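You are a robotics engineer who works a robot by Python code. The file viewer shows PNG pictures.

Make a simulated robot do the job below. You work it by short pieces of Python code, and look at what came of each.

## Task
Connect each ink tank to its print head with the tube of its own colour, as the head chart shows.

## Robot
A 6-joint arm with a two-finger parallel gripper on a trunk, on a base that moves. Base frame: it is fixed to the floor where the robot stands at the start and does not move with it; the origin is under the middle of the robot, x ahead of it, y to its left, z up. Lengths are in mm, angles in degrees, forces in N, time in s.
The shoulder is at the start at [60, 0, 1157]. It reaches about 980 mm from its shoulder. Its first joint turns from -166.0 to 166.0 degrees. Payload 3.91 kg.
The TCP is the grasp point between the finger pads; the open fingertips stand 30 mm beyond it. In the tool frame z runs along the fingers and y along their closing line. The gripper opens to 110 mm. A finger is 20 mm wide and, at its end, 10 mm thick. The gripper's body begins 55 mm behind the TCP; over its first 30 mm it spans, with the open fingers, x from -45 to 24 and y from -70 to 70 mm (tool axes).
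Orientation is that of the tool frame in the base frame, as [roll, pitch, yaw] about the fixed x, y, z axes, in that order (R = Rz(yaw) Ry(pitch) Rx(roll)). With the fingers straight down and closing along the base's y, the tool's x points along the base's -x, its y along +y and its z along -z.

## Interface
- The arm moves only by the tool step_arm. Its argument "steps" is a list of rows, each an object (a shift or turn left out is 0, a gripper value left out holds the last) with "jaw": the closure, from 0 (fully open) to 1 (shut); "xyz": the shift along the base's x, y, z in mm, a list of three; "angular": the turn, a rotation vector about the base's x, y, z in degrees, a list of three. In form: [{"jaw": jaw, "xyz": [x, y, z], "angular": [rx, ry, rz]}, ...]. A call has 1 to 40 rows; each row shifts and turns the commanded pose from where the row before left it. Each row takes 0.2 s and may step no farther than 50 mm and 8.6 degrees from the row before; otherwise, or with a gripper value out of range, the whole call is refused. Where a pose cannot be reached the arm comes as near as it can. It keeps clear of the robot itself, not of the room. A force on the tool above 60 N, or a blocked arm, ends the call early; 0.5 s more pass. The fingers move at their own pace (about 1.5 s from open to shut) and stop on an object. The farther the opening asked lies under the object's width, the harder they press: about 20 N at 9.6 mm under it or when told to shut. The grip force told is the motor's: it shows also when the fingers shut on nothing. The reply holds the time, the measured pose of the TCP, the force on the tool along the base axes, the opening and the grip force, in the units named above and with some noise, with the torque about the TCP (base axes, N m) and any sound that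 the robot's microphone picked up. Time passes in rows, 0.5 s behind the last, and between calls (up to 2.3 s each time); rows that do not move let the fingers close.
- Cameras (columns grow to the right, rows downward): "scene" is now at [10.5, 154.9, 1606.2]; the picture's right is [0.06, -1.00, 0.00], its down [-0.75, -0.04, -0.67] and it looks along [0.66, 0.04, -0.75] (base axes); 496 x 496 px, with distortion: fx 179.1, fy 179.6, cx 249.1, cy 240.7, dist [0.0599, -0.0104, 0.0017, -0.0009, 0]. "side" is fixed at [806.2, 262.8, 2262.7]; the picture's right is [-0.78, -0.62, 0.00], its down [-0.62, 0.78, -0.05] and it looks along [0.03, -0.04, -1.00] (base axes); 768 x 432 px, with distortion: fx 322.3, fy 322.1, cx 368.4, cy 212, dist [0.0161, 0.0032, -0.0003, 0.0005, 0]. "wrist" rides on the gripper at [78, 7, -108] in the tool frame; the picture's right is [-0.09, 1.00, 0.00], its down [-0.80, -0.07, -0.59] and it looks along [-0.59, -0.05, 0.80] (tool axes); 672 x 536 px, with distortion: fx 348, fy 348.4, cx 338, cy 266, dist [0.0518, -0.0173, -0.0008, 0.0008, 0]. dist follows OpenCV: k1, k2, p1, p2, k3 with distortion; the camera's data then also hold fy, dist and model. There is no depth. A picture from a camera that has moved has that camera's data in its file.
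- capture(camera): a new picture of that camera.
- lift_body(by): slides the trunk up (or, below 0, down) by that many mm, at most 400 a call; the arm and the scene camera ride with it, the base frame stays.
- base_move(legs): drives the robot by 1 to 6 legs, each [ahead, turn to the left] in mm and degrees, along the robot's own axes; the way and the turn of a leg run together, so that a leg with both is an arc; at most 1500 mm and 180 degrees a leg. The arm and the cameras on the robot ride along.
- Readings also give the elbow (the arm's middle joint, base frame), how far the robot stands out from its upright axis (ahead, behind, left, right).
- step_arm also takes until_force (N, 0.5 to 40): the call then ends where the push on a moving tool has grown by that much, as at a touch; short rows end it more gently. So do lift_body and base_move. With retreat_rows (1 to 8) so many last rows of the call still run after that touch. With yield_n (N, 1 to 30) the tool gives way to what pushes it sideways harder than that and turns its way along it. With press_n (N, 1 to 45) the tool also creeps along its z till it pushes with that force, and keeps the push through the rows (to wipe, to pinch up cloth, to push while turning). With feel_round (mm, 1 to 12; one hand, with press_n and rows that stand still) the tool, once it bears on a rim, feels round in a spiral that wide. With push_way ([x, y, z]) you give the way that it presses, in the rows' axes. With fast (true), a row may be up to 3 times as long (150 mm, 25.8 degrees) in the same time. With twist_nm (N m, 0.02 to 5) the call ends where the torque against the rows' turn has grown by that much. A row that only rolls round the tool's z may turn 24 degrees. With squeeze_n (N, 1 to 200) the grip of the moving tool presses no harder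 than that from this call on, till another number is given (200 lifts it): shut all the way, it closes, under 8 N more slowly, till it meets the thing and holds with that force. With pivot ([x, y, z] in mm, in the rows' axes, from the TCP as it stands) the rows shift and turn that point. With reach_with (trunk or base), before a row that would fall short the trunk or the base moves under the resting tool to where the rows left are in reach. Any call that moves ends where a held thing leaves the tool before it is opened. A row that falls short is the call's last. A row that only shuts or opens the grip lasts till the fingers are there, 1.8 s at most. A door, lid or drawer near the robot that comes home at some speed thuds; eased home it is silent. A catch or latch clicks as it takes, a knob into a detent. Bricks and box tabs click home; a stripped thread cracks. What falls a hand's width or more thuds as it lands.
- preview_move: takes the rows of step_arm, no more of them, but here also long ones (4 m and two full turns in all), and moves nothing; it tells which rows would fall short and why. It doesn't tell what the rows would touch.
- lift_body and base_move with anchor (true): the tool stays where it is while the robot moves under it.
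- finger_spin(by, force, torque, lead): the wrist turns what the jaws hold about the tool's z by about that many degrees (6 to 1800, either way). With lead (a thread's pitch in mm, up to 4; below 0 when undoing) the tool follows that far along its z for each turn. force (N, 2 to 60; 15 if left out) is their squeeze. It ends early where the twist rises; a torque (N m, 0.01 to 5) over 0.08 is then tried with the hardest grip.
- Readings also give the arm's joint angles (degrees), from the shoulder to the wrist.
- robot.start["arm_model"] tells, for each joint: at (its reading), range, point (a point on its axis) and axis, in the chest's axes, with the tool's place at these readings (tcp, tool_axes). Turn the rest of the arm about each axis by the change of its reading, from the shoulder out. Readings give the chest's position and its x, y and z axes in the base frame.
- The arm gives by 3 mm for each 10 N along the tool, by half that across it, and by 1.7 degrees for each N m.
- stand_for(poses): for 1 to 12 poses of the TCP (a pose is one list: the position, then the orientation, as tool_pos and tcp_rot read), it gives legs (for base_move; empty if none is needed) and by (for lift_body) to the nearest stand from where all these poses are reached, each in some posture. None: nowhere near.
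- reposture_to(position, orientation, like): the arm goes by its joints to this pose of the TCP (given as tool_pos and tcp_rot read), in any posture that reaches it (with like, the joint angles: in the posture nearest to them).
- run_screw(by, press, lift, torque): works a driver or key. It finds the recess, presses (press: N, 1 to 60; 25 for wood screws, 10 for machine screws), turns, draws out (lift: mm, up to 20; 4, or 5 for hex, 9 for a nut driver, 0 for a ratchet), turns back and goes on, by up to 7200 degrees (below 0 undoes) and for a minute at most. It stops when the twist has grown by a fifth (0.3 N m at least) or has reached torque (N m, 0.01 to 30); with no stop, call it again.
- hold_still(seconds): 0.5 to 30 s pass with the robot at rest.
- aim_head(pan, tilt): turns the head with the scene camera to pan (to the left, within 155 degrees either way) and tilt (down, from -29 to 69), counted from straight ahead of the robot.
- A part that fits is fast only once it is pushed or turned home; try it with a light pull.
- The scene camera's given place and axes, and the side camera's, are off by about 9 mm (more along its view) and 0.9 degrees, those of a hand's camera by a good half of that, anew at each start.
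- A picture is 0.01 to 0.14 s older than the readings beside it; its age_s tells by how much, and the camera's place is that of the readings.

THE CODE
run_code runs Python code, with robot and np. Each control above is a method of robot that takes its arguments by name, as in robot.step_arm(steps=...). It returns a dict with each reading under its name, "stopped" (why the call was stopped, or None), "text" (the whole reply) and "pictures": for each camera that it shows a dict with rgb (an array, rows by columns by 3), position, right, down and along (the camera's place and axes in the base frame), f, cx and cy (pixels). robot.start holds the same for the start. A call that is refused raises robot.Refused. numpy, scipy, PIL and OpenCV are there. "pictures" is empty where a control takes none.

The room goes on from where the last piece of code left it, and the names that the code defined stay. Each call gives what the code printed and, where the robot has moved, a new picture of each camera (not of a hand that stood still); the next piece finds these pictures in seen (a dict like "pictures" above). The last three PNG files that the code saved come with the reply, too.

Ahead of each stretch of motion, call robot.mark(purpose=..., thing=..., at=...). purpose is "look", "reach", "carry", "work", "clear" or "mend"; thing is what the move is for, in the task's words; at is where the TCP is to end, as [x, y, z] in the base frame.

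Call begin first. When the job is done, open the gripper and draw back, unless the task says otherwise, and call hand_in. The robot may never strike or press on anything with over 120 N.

Request:
begin()

```text
The code runs in /workdir/runs/start0.
time: 0.0
tool_pos: [335.9, -165.8, 1200.4]
tcp_rot: [-180.0, 0.0, 180.0]
force: [-0.3, 0.2, -0.1]
ft_torque: [-0.03, 0.0, 0.02]
gripper_width: 109.9
gripper_force: 0.1
joint angles: [31.1, -7.8, 0.0, 128.0, 0.0, 59.8, -31.1]
elbow: [46.6, 11.2, 1560.2]
trunk travel left (down, up): [-582.0, 28.0]
robot x, y, heading: [-2.4, -0.6, 0.1]
stands out: [392.0, 260.0, 263.0, 263.0]
chest position: [-0.3, 0.7, 1156.0]
chest axes: [[1.0, 0.0, 0.0], [0.0, 1.0, 0.0], [0.0, 0.0, 1.0]]
head pan, tilt: [3.2, 48.3]
at 0 s; pictures: scene, wrist, side
```

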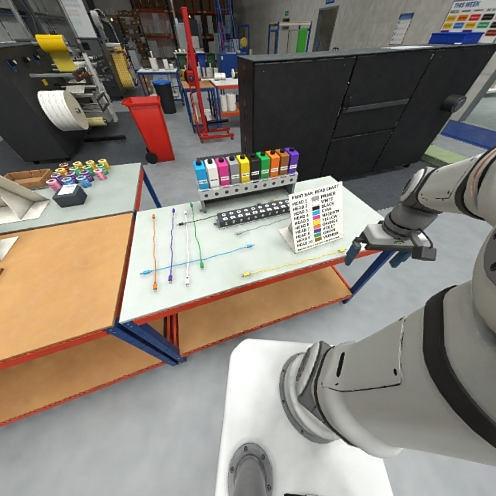

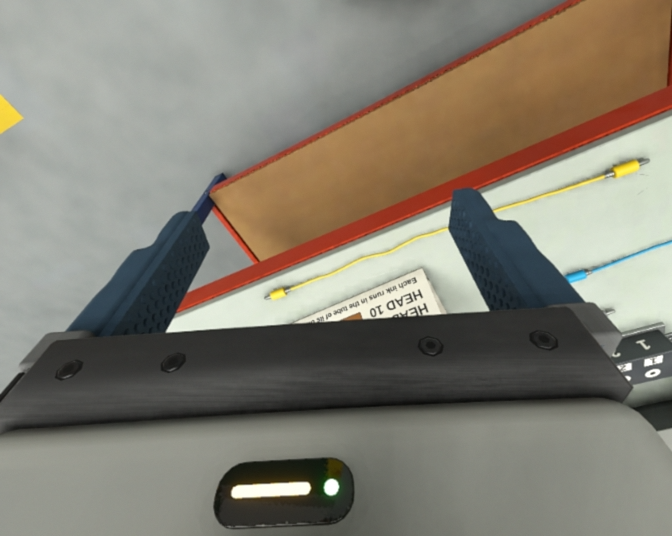

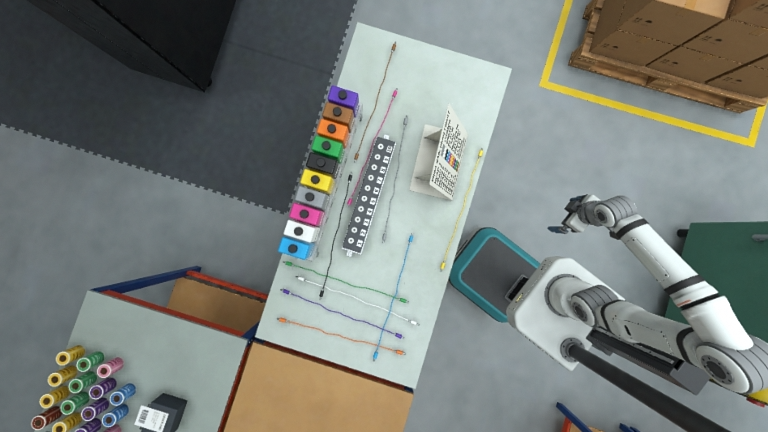

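```python
import numpy as np, cv2, json
from PIL import Image
print(robot.start.keys())
for k,v in robot.start.items():
    if k!='pictures': print(k, v)
P=robot.start['pictures']
for k,v in P.items():
    print(k,{a:b for a,b in v.items() if a!='rgb'})
def crop(p,box,s,name):
    im=Image.fromarray(p['rgb'] if isinstance(p,dict) else p).crop(box)
    im=im.resize((int(im.width*s),int(im.height*s)),Image.BICUBIC); im.save(name)
crop(P['scene'],(120,130,400,320),5,'a.png')
crop(P['side'],(240,10,540,400),3.5,'b.png')
crop(P['scene'],(275,175,355,260),12,'c.png')
```

```text
dict_keys(['stopped', 'text', 'time', 'tool_pos', 'tcp_rot', 'force', 'ft_torque', 'gripper_width', 'gripper_force', 'joint angles', 'elbow', 'trunk travel left (down, up)', 'robot x, y, heading', 'stands out', 'chest position', 'chest axes', 'head pan, tilt', 'pictures', 'arm_model'])
stopped None
text time: 0.0
tool_pos: [335.9, -165.8, 1200.4]
tcp_rot: [-180.0, 0.0, 180.0]
force: [-0.3, 0.2, -0.1]
ft_torque: [-0.03, 0.0, 0.02]
gripper_width: 109.9
gripper_force: 0.1
joint angles: [31.1, -7.8, 0.0, 128.0, 0.0, 59.8, -31.1]
elbow: [46.6, 11.2, 1560.2]
trunk travel left (down, up): [-582.0, 28.0]
robot x, y, heading: [-2.4, -0.6, 0.1]
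stands out: [392.0, 260.0, 263.0, 263.0]
chest position: [-0.3, 0.7, 1156.0]
chest axes: [[1.0, 0.0, 0.0], [0.0, 1.0, 0.0], [0.0, 0.0, 1.0]]
head pan, tilt: [3.2, 48.3]
time 0.0
tool_pos [335.9, -165.8, 1200.4]
tcp_rot [-180.0, 0.0, 180.0]
force [-0.3, 0.2, -0.1]
ft_torque [-0.03, 0.0, 0.02]
gripper_width 109.9
gripper_force 0.1
joint angles [31.1, -7.8, 0.0, 128.0, 0.0, 59.8, -31.1]
elbow [46.6, 11.2, 1560.2]
trunk travel left (down, up) [-582.0, 28.0]
robot x, y, heading [-2.4, -0.6, 0.1]
stands out [392.0, 260.0, 263.0, 263.0]
chest position [-0.3, 0.7, 1156.0]
chest axes [[1.0, 0.0, 0.0], [0.0, 1.0, 0.0], [0.0, 0.0, 1.0]]
head pan, tilt [3.2, 48.3]
arm_model {'at': [31.11, -7.8, 0.0, 127.97, 0.0, 59.82, -31.11], 'range': [[-164.0, 164.0], [-84.0, 118.0], [0.0, 0.0], [2.0, 147.0], [-164.0, 164.0], [-115.0, 115.0], [-172.0, 172.0]], 'point': [[60.0, 0.0, -159.8], [60.0, 0.0, 0.2], [46.0, 8.4, 119.0], [45.6, 8.7, 401.6], [149.5, -54.0, 374.7], [335.7, -166.4, 248.3], [335.7, -166.4, 178.3]], 'axis': [[0.0, 0.0, -1.0], [0.5166, 0.8562, 0.0], [0.0, 0.0, 0.0], [0.5166, 0.8562, 0.0], [0.7402, -0.4466, -0.5027], [0.5166, 0.8562, 0.0], [0.0, 0.0, -1.0]], 'slides': [False, False, False, False, False, False, False], 'tcp': [335.7, -166.4, 43.3], 'tool_axes': [[-1.0, 0.0, 0.0], [0.0, 1.0, 0.0], [0.0, 0.0, -1.0]]}
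scene {'position': array([  10.5,  154.9, 1606.2]), 'right': array([ 0.0561, -0.9984,  0.    ]), 'down': array([-0.7452, -0.0419, -0.6655]), 'along': array([ 0.6645,  0.0373, -0.7464]), 'f': 179.1, 'cx': 249.1, 'cy': 240.7, 'fy': 179.6, 'dist': array([ 0.0599, -0.0104,  0.0017, -0.0009,  0.    ]), 'model': 'radial', 'age_s': 0.04}
wrist {'position': array([ 258.7, -158. , 1307.8]), 'right': array([0.0894, 0.996 , 0.0015]), 'down': array([ 0.8005, -0.0727,  0.595 ]), 'along': array([ 0.5927, -0.052 , -0.8037]), 'f': 348.0, 'cx': 338.0, 'cy': 266.0, 'fy': 348.4, 'dist': array([ 0.0518, -0.0173, -0.0008,  0.0008,  0.    ]), 'model': 'radial', 'age_s': 0.042}
side {'position': array([ 806.2,  262.8, 2262.7]), 'right': array([-0.7842, -0.6205,  0.    ]), 'down': array([-0.6198,  0.7833, -0.0481]), 'along': array([ 0.0299, -0.0378, -0.9988]), 'f': 322.3, 'cx': 368.4, 'cy': 212.0, 'fy': 322.1, 'dist': array([ 0.0161,  0.0032, -0.0003,  0.0005,  0.    ]), 'model': 'radial', 'age_s': 0.02}
at 0 s; pictures: a.png, b.png, c.png
```

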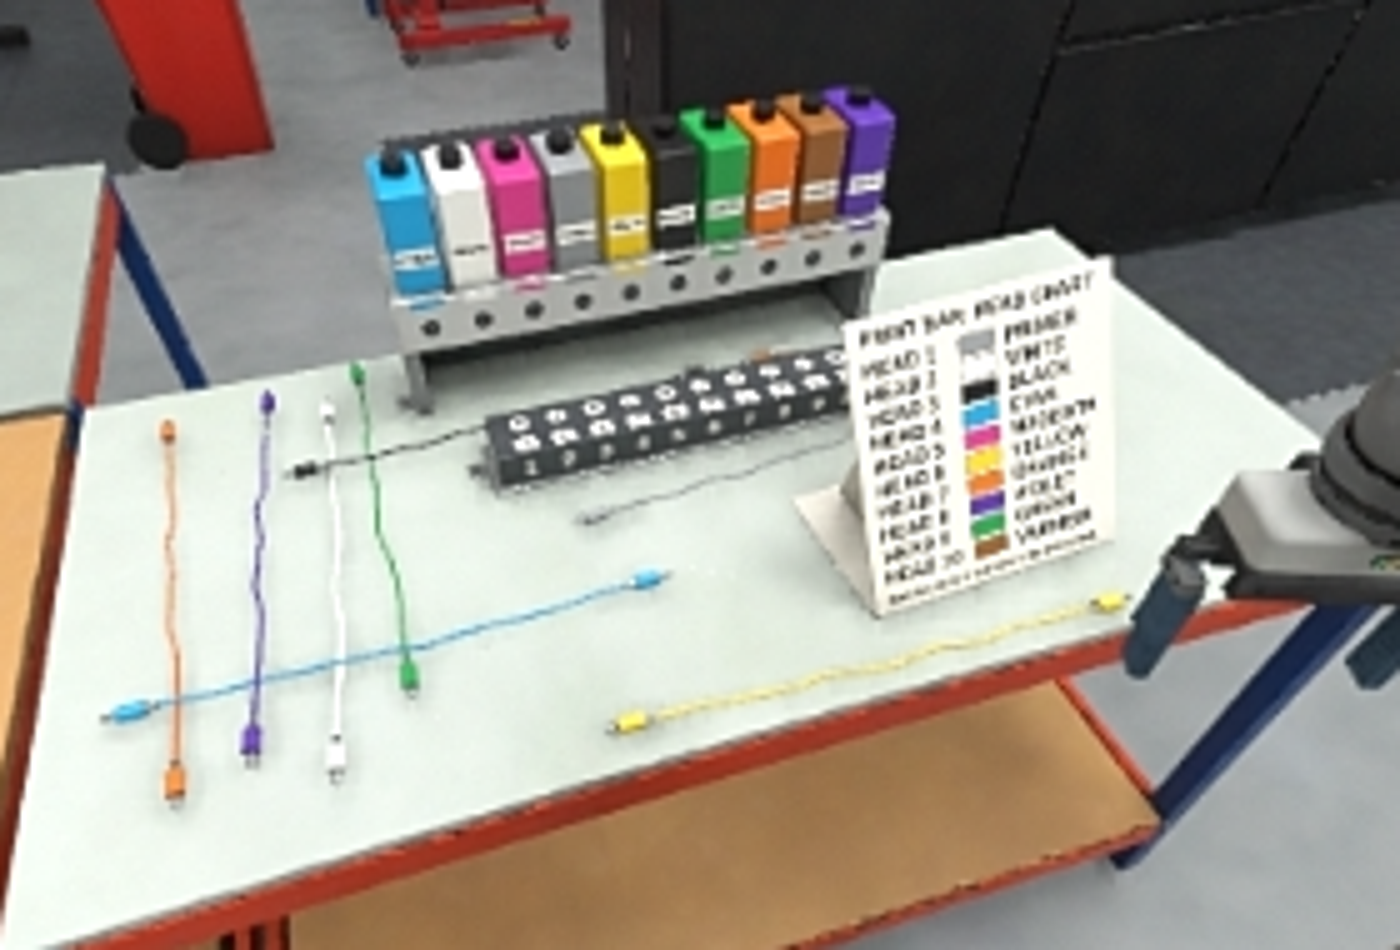

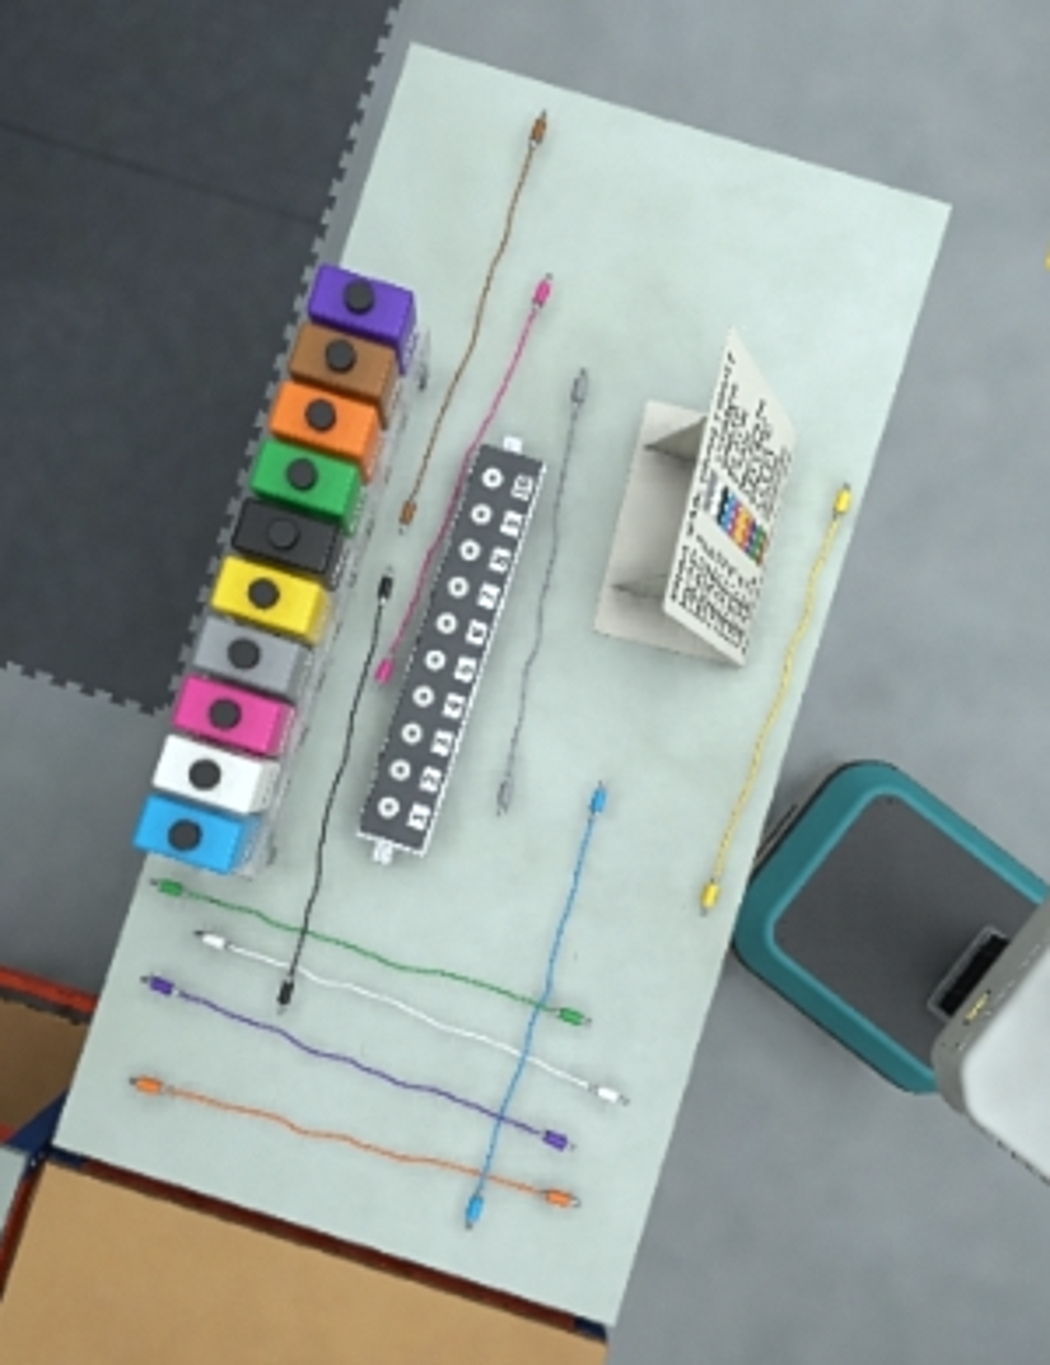

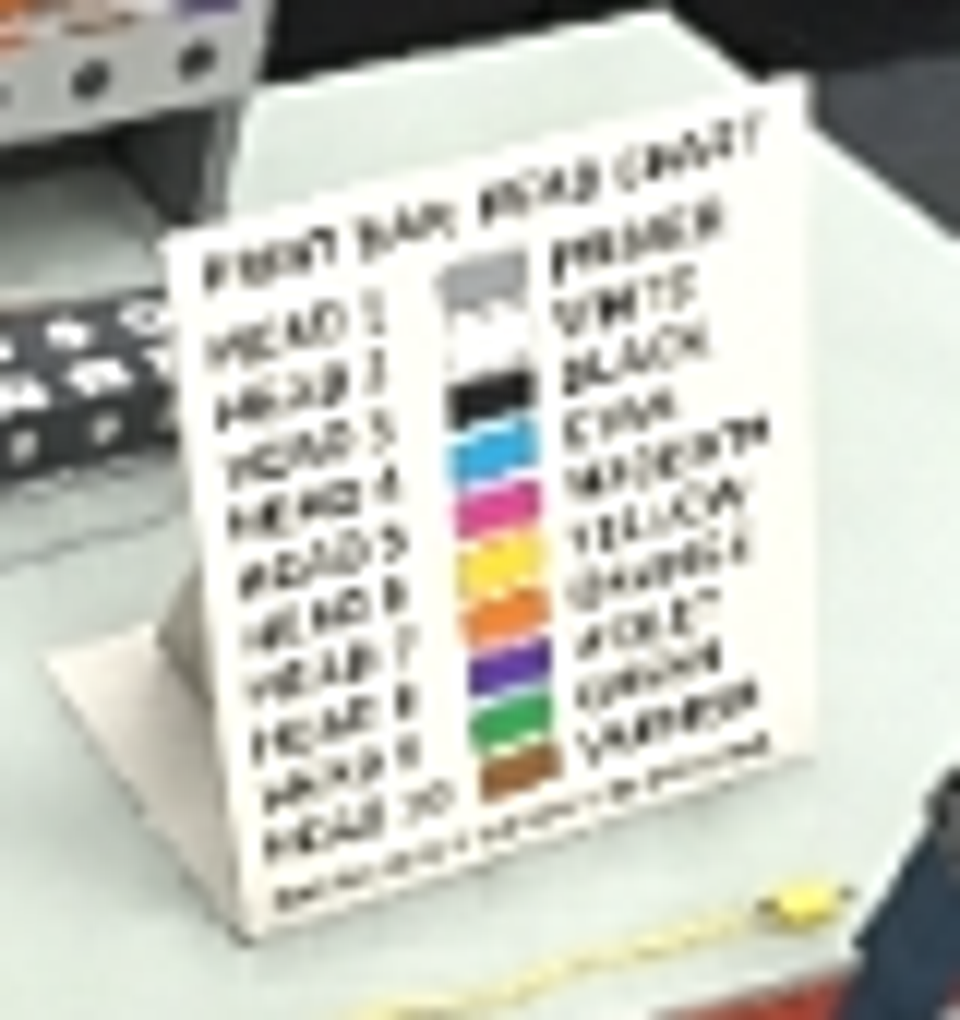

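```python
import time,datetime
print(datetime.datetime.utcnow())
from scipy.spatial.transform import Rotation as Rot
from scipy.optimize import least_squares
np.set_printoptions(precision=2,suppress=True,linewidth=150)
def KD(p): return np.array([[p['f'],0,p['cx']],[0,p['fy'],p['cy']],[0,0,1.]]),np.array(p['dist'],float)
def camR(p):
    M=np.array([p['right'],p['down'],p['along']],float).T
    u,s,vt=np.linalg.svd(M); return u@vt
def ray(p,uv):
    K,D=KD(p); uv=np.array(uv,float).reshape(-1,1,2)
    n=cv2.undistortPointsIter(uv,K,D,None,None,(3,50,1e-9)).reshape(-1,2)
    d=np.c_[n,np.ones(len(n))]@camR(p).T
    return d/np.linalg.norm(d,axis=1,keepdims=True)
def proj(p,X):
    K,D=KD(p); X=np.array(X,float).reshape(-1,3)
    c=(X-p['position'])@camR(p)
    return cv2.projectPoints(c,np.zeros(3),np.zeros(3),K,D)[0].reshape(-1,2)
def onz(p,uv,z):
    d=ray(p,uv); o=np.array(p['position'],float)
    return o+d*((z-o[2])/d[:,2])[:,None]
def tri(obs):
    A=np.zeros((3,3));b=np.zeros(3);L=[]
    for p,uv in obs:
        d=ray(p,uv)[0];o=np.array(p['position'],float);M=np.eye(3)-np.outer(d,d);A+=M;b+=M@o;L.append((M,o))
    X=np.linalg.solve(A,b); return X,[round(float(np.linalg.norm(M@(X-o))),1) for M,o in L]
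def avg(cam,n=6):
    ps=[robot.capture(camera=cam) for i in range(n)]
    ps=[r['pictures'][cam] for r in ps]
    p=dict(ps[-1]); p['rgb']=np.mean([q['rgb'].astype(float) for q in ps],0).round().astype(np.uint8)
    p['position']=np.mean([q['position'] for q in ps],0)
    for k in('right','down','along'): p[k]=np.mean([q[k] for q in ps],0)
    return p
def zoom(p,box,s,name,pts=None,grid=10):
    rgb=p['rgb'] if isinstance(p,dict) else p
    x0,y0,x1,y1=box
    im=cv2.resize(np.ascontiguousarray(rgb[y0:y1,x0:x1]),None,fx=s,fy=s,interpolation=cv2.INTER_CUBIC)
    if grid:
        for x in range((x0+grid-1)//grid*grid,x1,grid):
            X=int((x-x0+.5)*s); cv2.line(im,(X,0),(X,8),(255,0,0),1); cv2.putText(im,str(x),(X-12,20),0,.4,(255,0,0),1)
        for y in range((y0+grid-1)//grid*grid,y1,grid):
            Y=int((y-y0+.5)*s); cv2.line(im,(0,Y),(8,Y),(255,0,0),1); cv2.putText(im,str(y),(10,Y+4),0,.4,(255,0,0),1)
    if pts is not None:
        for u,v in np.array(pts).reshape(-1,2):
            if abs(u)<5000 and abs(v)<5000: cv2.drawMarker(im,(int((u-x0+.5)*s),int((v-y0+.5)*s)),(255,0,0),cv2.MARKER_CROSS,7,1)
    Image.fromarray(im).save(name)
SC0=avg('scene');SD0=avg('side');W0=avg('wrist',3)
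zoom(SC0,(185,140,315,240),10,'a.png')
zoom(SD0,(270,70,420,270),7,'b.png')
zoom(W0,(240,130,672,400),3,'c.png',grid=20)
print(robot.capture(camera='side')['time'])
```

```text
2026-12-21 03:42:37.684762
Traceback (most recent call last):
  File "code2", line 52, in <module>
    print(robot.capture(camera='side')['time'])
          ~~~~~~~~~~~~~~~~~~~~~~~~~~~~^^^^^^^^
KeyError: 'time'
at 0 s; pictures: a.png, b.png, c.png
```

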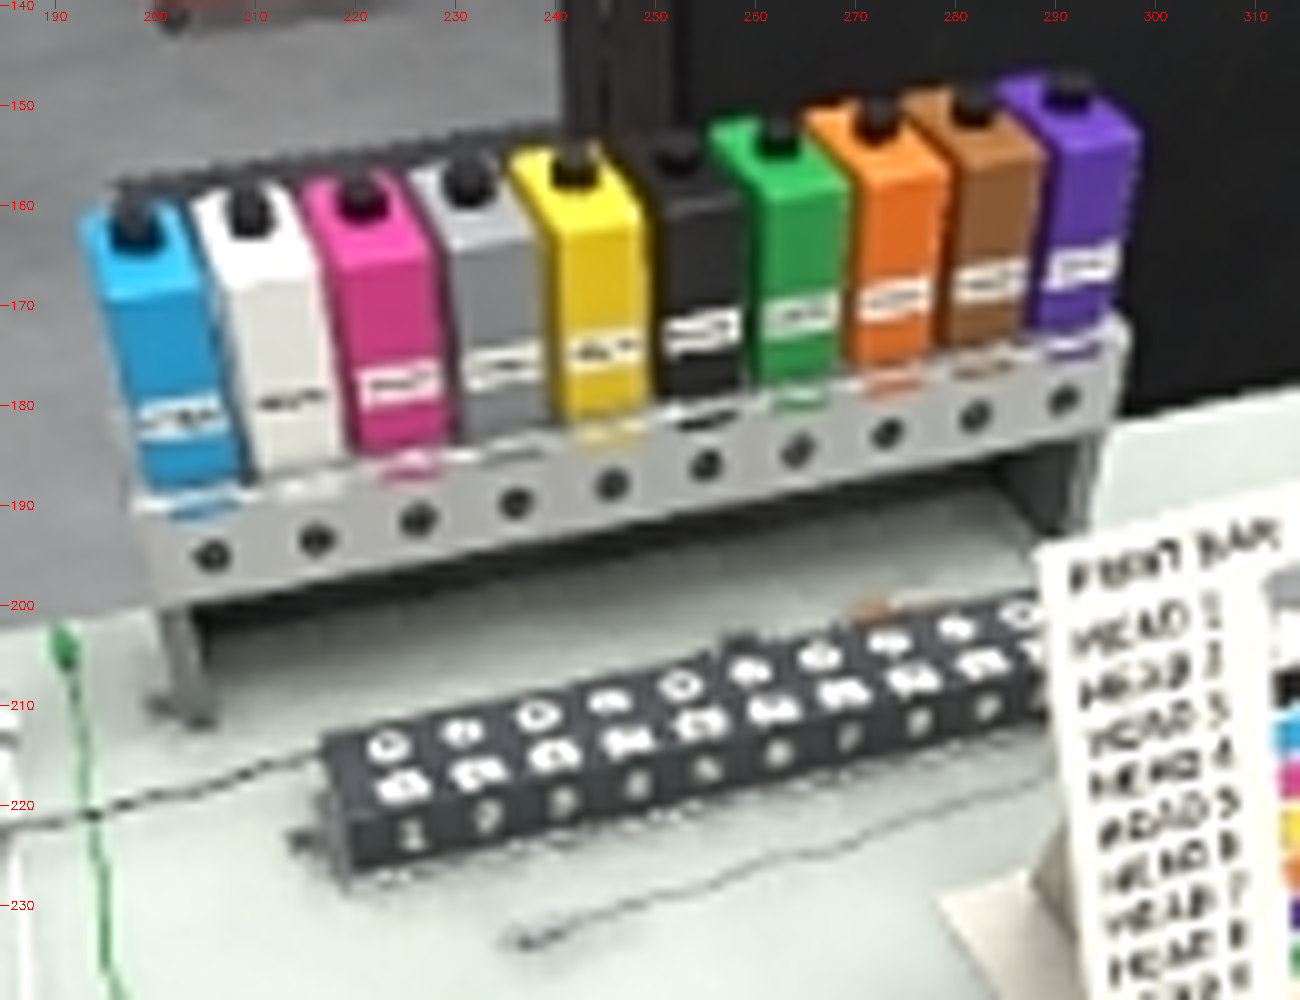

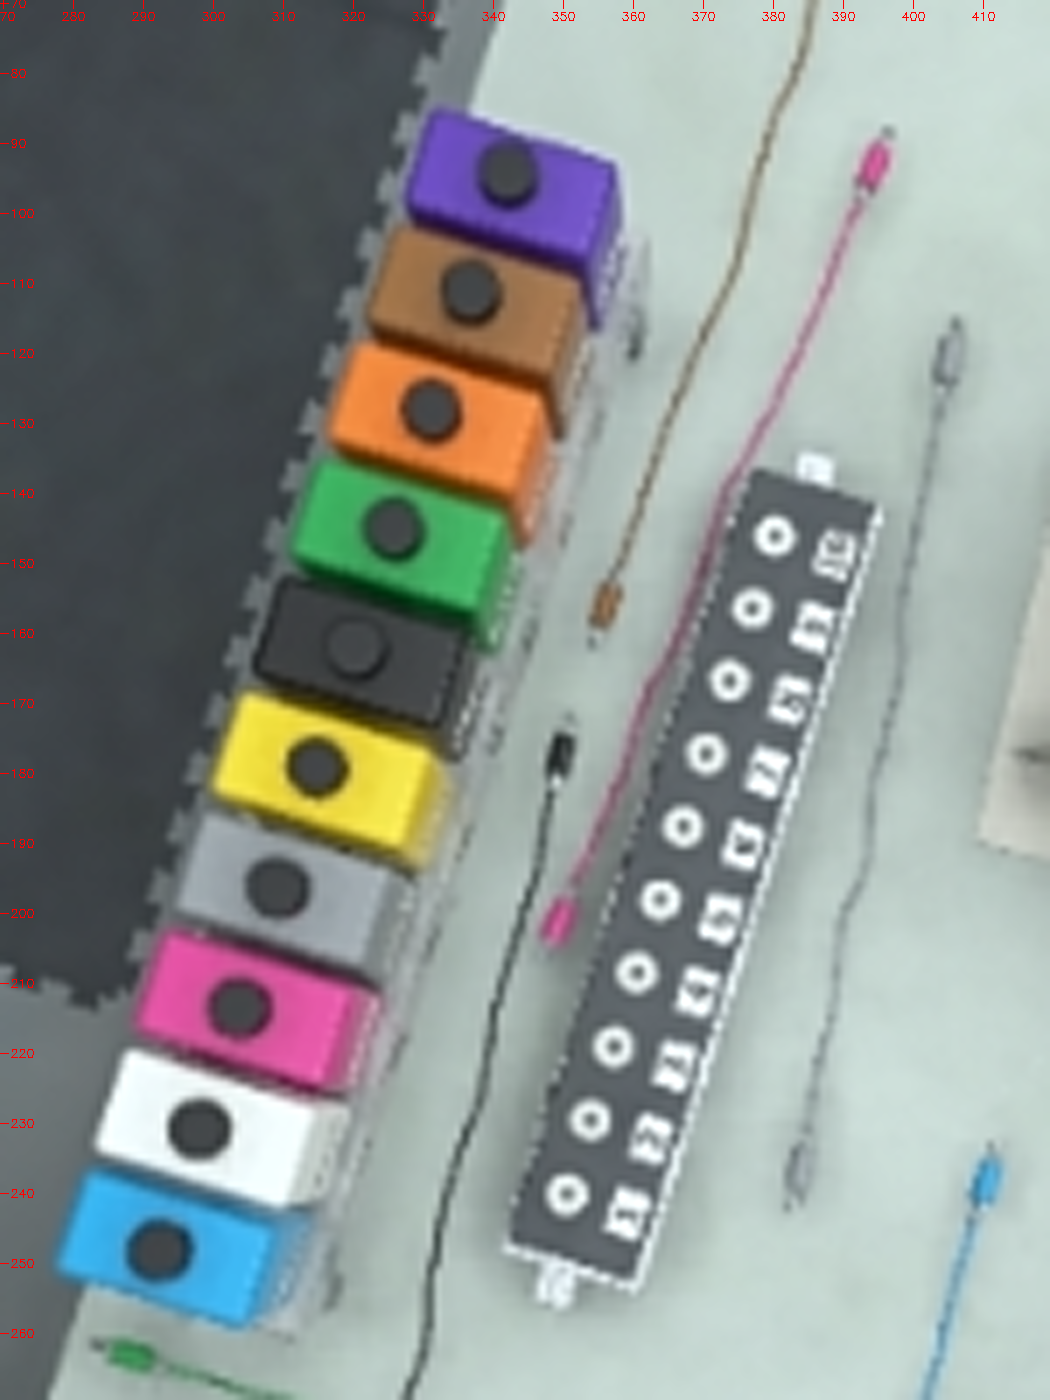

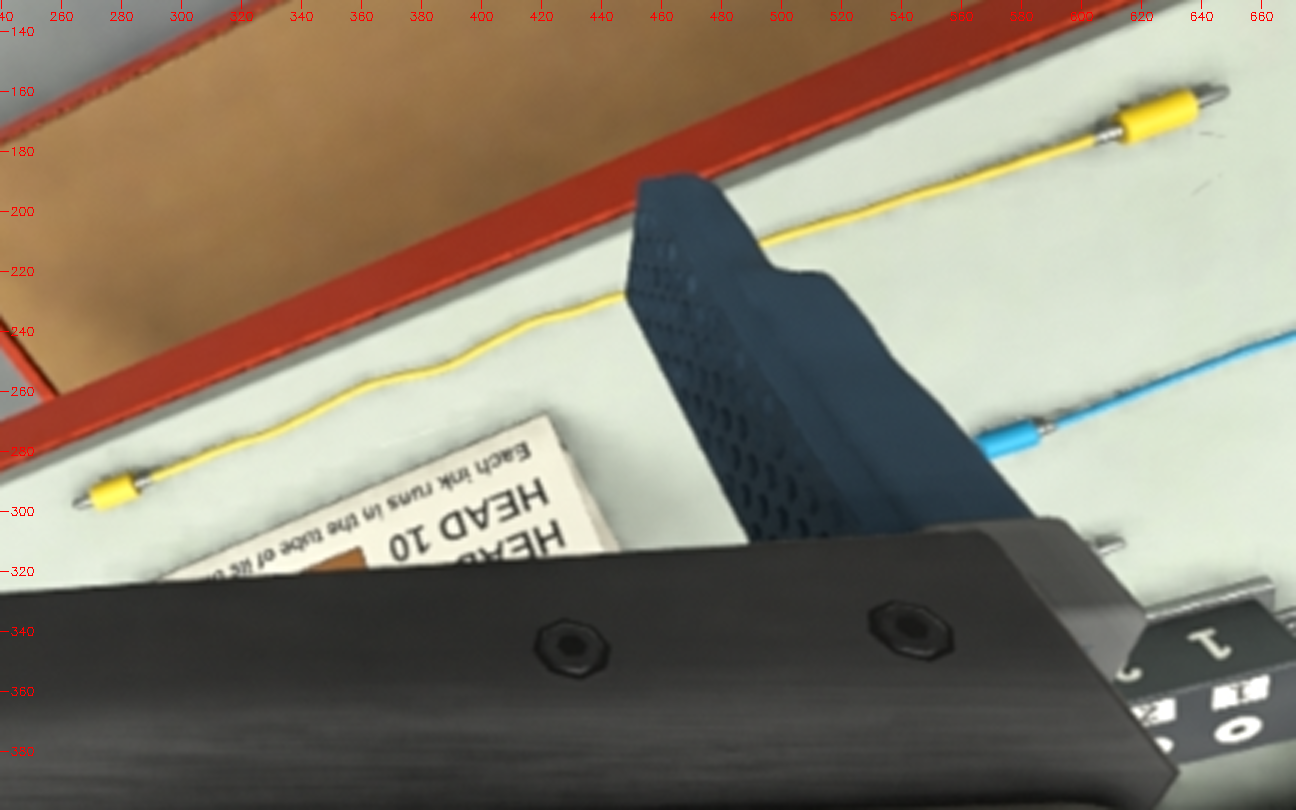

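```python
# plug centres
def s5(x,y): return (120+x/5-.5,130+y/5-.5)
def d35(x,y): return (240+x/3.5-.5,10+y/3.5-.5)
def w3(x,y): return (240+x/3-.5,130+y/3-.5)
pl={
'yelL':(s5(630,722),d35(710,895),w3(1157,115)),
'yelR':(s5(1108,602),d35(842,499),w3(114,492)),
'cyR':(s5(648,578),d35(598,800),None),
'cyL':(s5(130,712),d35(474,1210),None),
'orN':(s5(175,781),d35(560,1198),None),
'orF':(s5(168,432),d35(148,1085),None),
'viN':(s5(252,741),d35(555,1140),None),
'viF':(s5(267,403),d35(160,986),None),
'whN':(s5(336,753),d35(608,1095),None),
'whF':(s5(327,411),d35(213,941),None),
'grN':(s5(409,674),d35(571,1017),None),
'grF':(s5(358,374),d35(170,888),None),
'bkL':(s5(305,470),d35(286,993),None),
'gyL':(s5(594,518),d35(504,797),None),
'h1':((185+389/10-.5,140+745/10-.5),(270+567/7-.5,70+1195/7-.5),w3(1239,729)),
'h9':((185+956/10-.5,140+627/10-.5),(270+752/7-.5,70+609/7-.5),None),
'h10':((185+1019/10-.5,140+614/10-.5),(270+774/7-.5,70+536/7-.5),None),
'capCy':((185+133/10-.5,140+213/10-.5),(270+160/7-.5,70+1250/7-.5),None),
'capVi':((185+1066/10-.5,140+84/10-.5),(270+508/7-.5,70+174/7-.5),None),
'chTL':(s5(842,322),d35(665,612),None),
'chTR':(s5(1110,256),d35(733,327),None),
'chBL':(s5(878,615),d35(742,666),w3(548,414)),
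'tabFR':(s5(1053,230),d35(411,43),None),
'tabFL':(s5(86,408),d35(54,1143),None),
}
for k,(a,b,c) in pl.items():
    o=[(SC0,a),(SD0,b)]
    print(k,*tri(o), *(tri(o+[(W0,c)]) if c else ''))
```

```text
yelL [457.02 194.81 868.98] [2.2, 2.2] [459.15 193.79 867.07] [3.5, 2.6, 3.8]
yelR [ 629.66 -292.86  870.31] [3.0, 3.0] [ 629.49 -292.38  870.14] [2.6, 3.5, 1.0]
cyR [635.94 188.09 868.36] [1.9, 1.9]
cyL [448.6  670.24 862.8 ] [0.2, 0.2]
orN [377.28 593.73 870.1 ] [1.1, 1.1]
orF [852.52 803.7  856.5 ] [1.4, 1.4]
viN [422.63 544.56 863.85] [0.9, 0.9]
viF [916.76 701.77 856.6 ] [1.4, 1.4]
whN [408.25 460.31 873.96] [0.6, 0.6]
whF [899.86 617.42 861.58] [1.4, 1.4]
grN [499.34 416.   869.13] [1.3, 1.3]
grF [982.57 600.54 858.72] [1.3, 1.3]
bkL [789.69 611.46 860.98] [1.6, 1.6]
gyL [728.64 256.45 861.71] [1.4, 1.4]
h1 [831.6  352.54 913.11] [1.9, 1.9] [833.76 351.49 910.71] [3.5, 1.9, 3.5]
h9 [963.75   8.29 915.69] [2.5, 2.5]
h10 [981.02 -33.93 914.84] [3.5, 3.5]
capCy [ 964.78  481.25 1161.85] [3.4, 3.4]
capVi [1164.47  -37.76 1162.46] [4.8, 4.8]
chTL [ 731.86   13.13 1131.02] [3.3, 3.3]
chTR [ 857.31 -259.39 1130.75] [3.5, 3.5]
chBL [598.71 -52.98 869.18] [1.7, 1.7] [598.92 -53.79 867.54] [2.3, 1.4, 1.0]
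tabFR [1415.44 -422.86  859.57] [1.3, 1.3]
tabFL [899.1  930.82 850.06] [0.8, 0.8]
at 0 s; pictures: none, as the robot has not moved
```

```python
TH=np.radians(21.1)
RW=Rot.from_euler('z',TH).as_matrix()   # work->base
def w2b(p): return np.array(p,float)@RW.T
def b2w(p): return np.array(p,float)@RW
for k,(a,b,c) in pl.items():
    print(k,b2w(tri([(SC0,a),(SD0,b)])[0]))
def ortho(p,z,xr,yr,s,name=None,grid=50):
    xs=np.arange(xr[1],xr[0],-1/s); ys=np.arange(yr[1],yr[0],-1/s)
    XX,YY=np.meshgrid(xs,ys,indexing='ij')
    Pw=np.stack([XX,YY,np.full_like(XX,z)],-1).reshape(-1,3)
    c=(w2b(Pw)-p['position'])@camR(p)
    n=c[:,:2]/np.maximum(c[:,2:],1e-3); r2=(n**2).sum(1); k1,k2,p1,p2,_=p['dist']
    f=1+k1*r2+k2*r2*r2
    u=(n[:,0]*f+2*p1*n[:,0]*n[:,1]+p2*(r2+2*n[:,0]**2))*p['f']+p['cx']
    v=(n[:,1]*f+p1*(r2+2*n[:,1]**2)+2*p2*n[:,0]*n[:,1])*p['fy']+p['cy']
    bad=(r2>3.5)|(c[:,2]<1); u[bad]=-10
    im=cv2.remap(p['rgb'],u.reshape(XX.shape).astype(np.float32),v.reshape(XX.shape).astype(np.float32),cv2.INTER_CUBIC)
    if name:
        g=im.copy()
        for x in range(int(np.ceil(xr[0]/grid))*grid,int(xr[1]),grid):
            Y=int((xr[1]-x)*s); cv2.line(g,(0,Y),(g.shape[1],Y),(255,0,0),1); cv2.putText(im,str(x),(2,Y-2),0,.4,(255,0,0),1);cv2.putText(g,str(x),(2,Y-2),0,.4,(255,0,0),1)
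        for y in range(int(np.ceil(yr[0]/grid))*grid,int(yr[1]),grid):
            X=int((yr[1]-y)*s); cv2.line(g,(X,0),(X,g.shape[0]),(255,0,0),1); cv2.putText(im,str(y),(X+2,12),0,.4,(255,0,0),1);cv2.putText(g,str(y),(X+2,12),0,.4,(255,0,0),1)
        Image.fromarray(cv2.addWeighted(im,.8,g,.2,0)).save(name)
    return im
ortho(SD0,864,(400,1300),(-950,650),1,'a.png');
for i,(x,y) in enumerate([(213,555),(316,539),(418,520),(516,503),(612,484),(706,465),(797,451),(887,434),(975,417),(1064,399)]):
    uv=(185+x/10-.5,140+y/10-.5); d=b2w(ray(SC0,uv)[0]); o=b2w(SC0['position'])
    print(i,[o+d*(X-o[0])/d[0] for X in (1010,1025)])
```

```text
yelL [496.51  17.22 868.98]
yelR [ 482.02 -499.9   870.31]
cyR [661.01 -53.46 868.36]
cyL [659.81 463.81 862.8 ]
orN [565.72 418.1  870.1 ]
orF [1084.69  442.91  856.5 ]
viN [590.34 355.9  863.85]
viF [1107.93  324.69  856.6 ]
whN [546.59 282.48 873.96]
whF [1061.8   252.08  861.58]
grN [615.62 208.34 869.13]
grF [1132.89  206.56  858.72]
bkL [956.87 286.18 860.98]
gyL [772.1  -23.05 861.71]
h1 [902.76  29.53 913.11]
h9 [ 902.11 -339.21  915.69]
h10 [ 903.03 -384.82  914.84]
capCy [1073.34  101.66 1161.85]
capVi [1072.8  -454.44 1162.46]
chTL [ 687.52 -251.22 1131.02]
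chTR [ 706.45 -550.62 1130.75]
chBL [ 539.5  -264.96  869.18]
tabFR [1168.31 -904.07  859.57]
tabFL [1173.91  544.74  850.06]
0 [array([1010.  ,  104.6 ,  990.56]), array([1025.  ,  104.03,  980.79])]
1 [array([1010.  ,   43.51,  989.41]), array([1025.  ,   41.97,  979.62])]
2 [array([1010.  ,  -18.93,  990.26]), array([1025.  ,  -21.46,  980.48])]
3 [array([1010.  ,  -80.33,  990.11]), array([1025.  ,  -83.85,  980.33])]
4 [array([1010.  , -141.98,  991.48]), array([1025.  , -146.47,  981.71])]
5 [array([1010.  , -203.61,  993.  ]), array([1025.  , -209.08,  983.27])]
6 [array([1010.  , -264.65,  991.31]), array([1025.  , -271.09,  981.54])]
7 [array([1010.  , -326.15,  991.74]), array([1025.  , -333.57,  981.98])]
8 [array([1010.  , -387.4 ,  992.35]), array([1025.  , -395.79,  982.6 ])]
9 [array([1010.  , -450.35,  993.47]), array([1025.  , -459.73,  983.74])]
at 0 s; pictures: a.png
```

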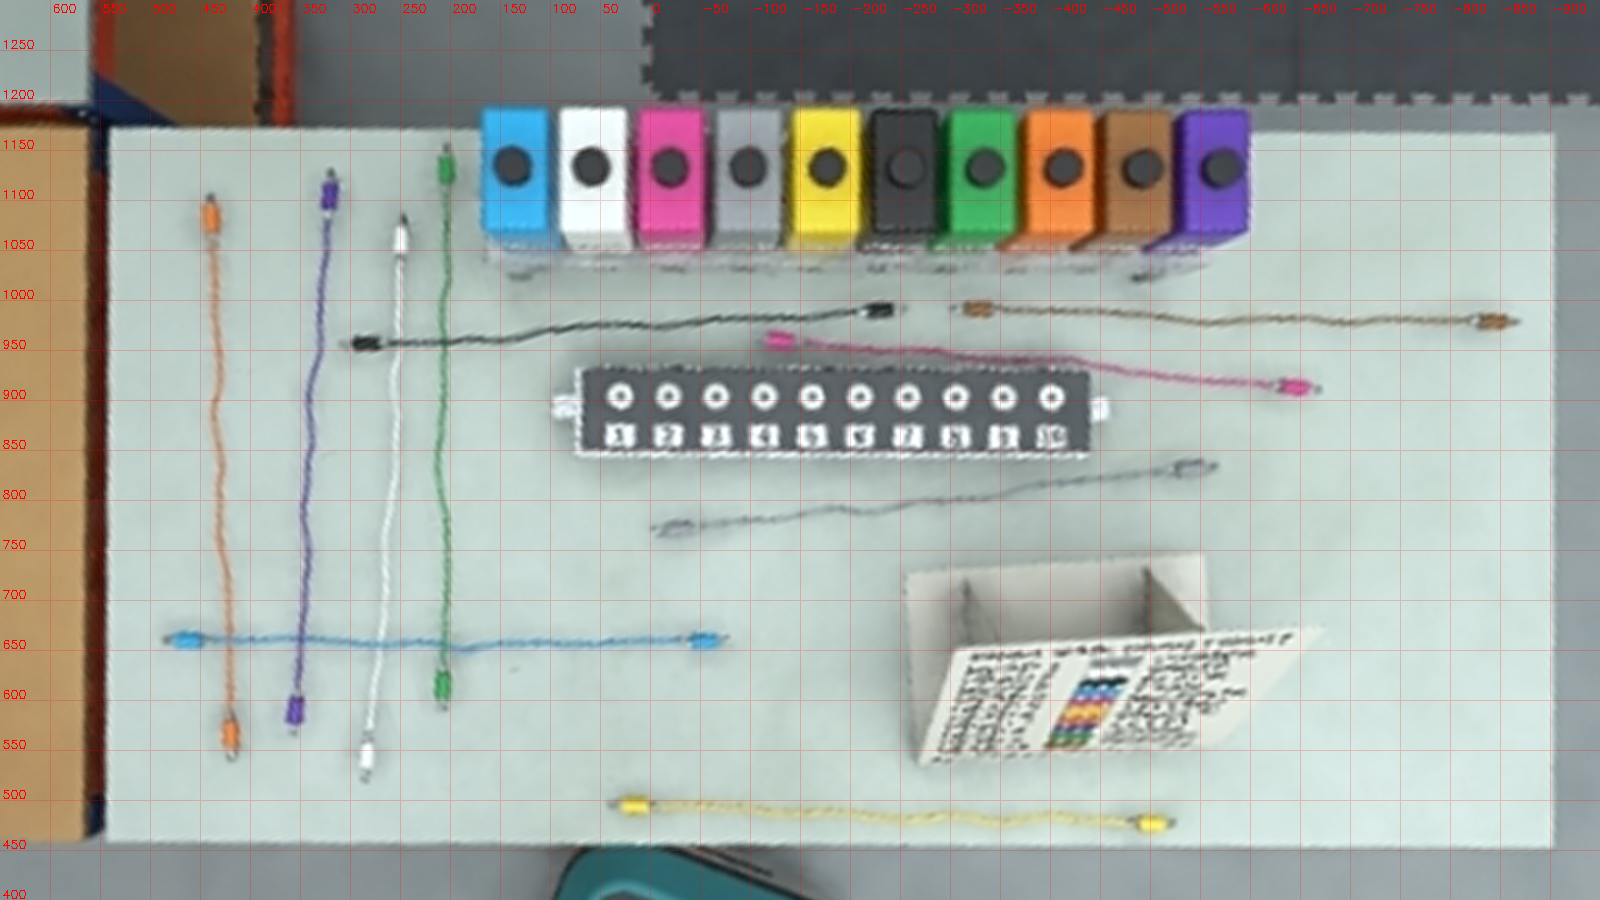

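```python
ortho(SD0,0,(-1000,1300),(-1900,1200),0.5,'a.png',grid=100);
zoom(SD0,(430,170,768,432),4,'b.png',grid=20)
zoom(SC0,(90,200,440,496),4,'c.png',grid=20)
```

```text
at 0 s; pictures: a.png, b.png, c.png
```

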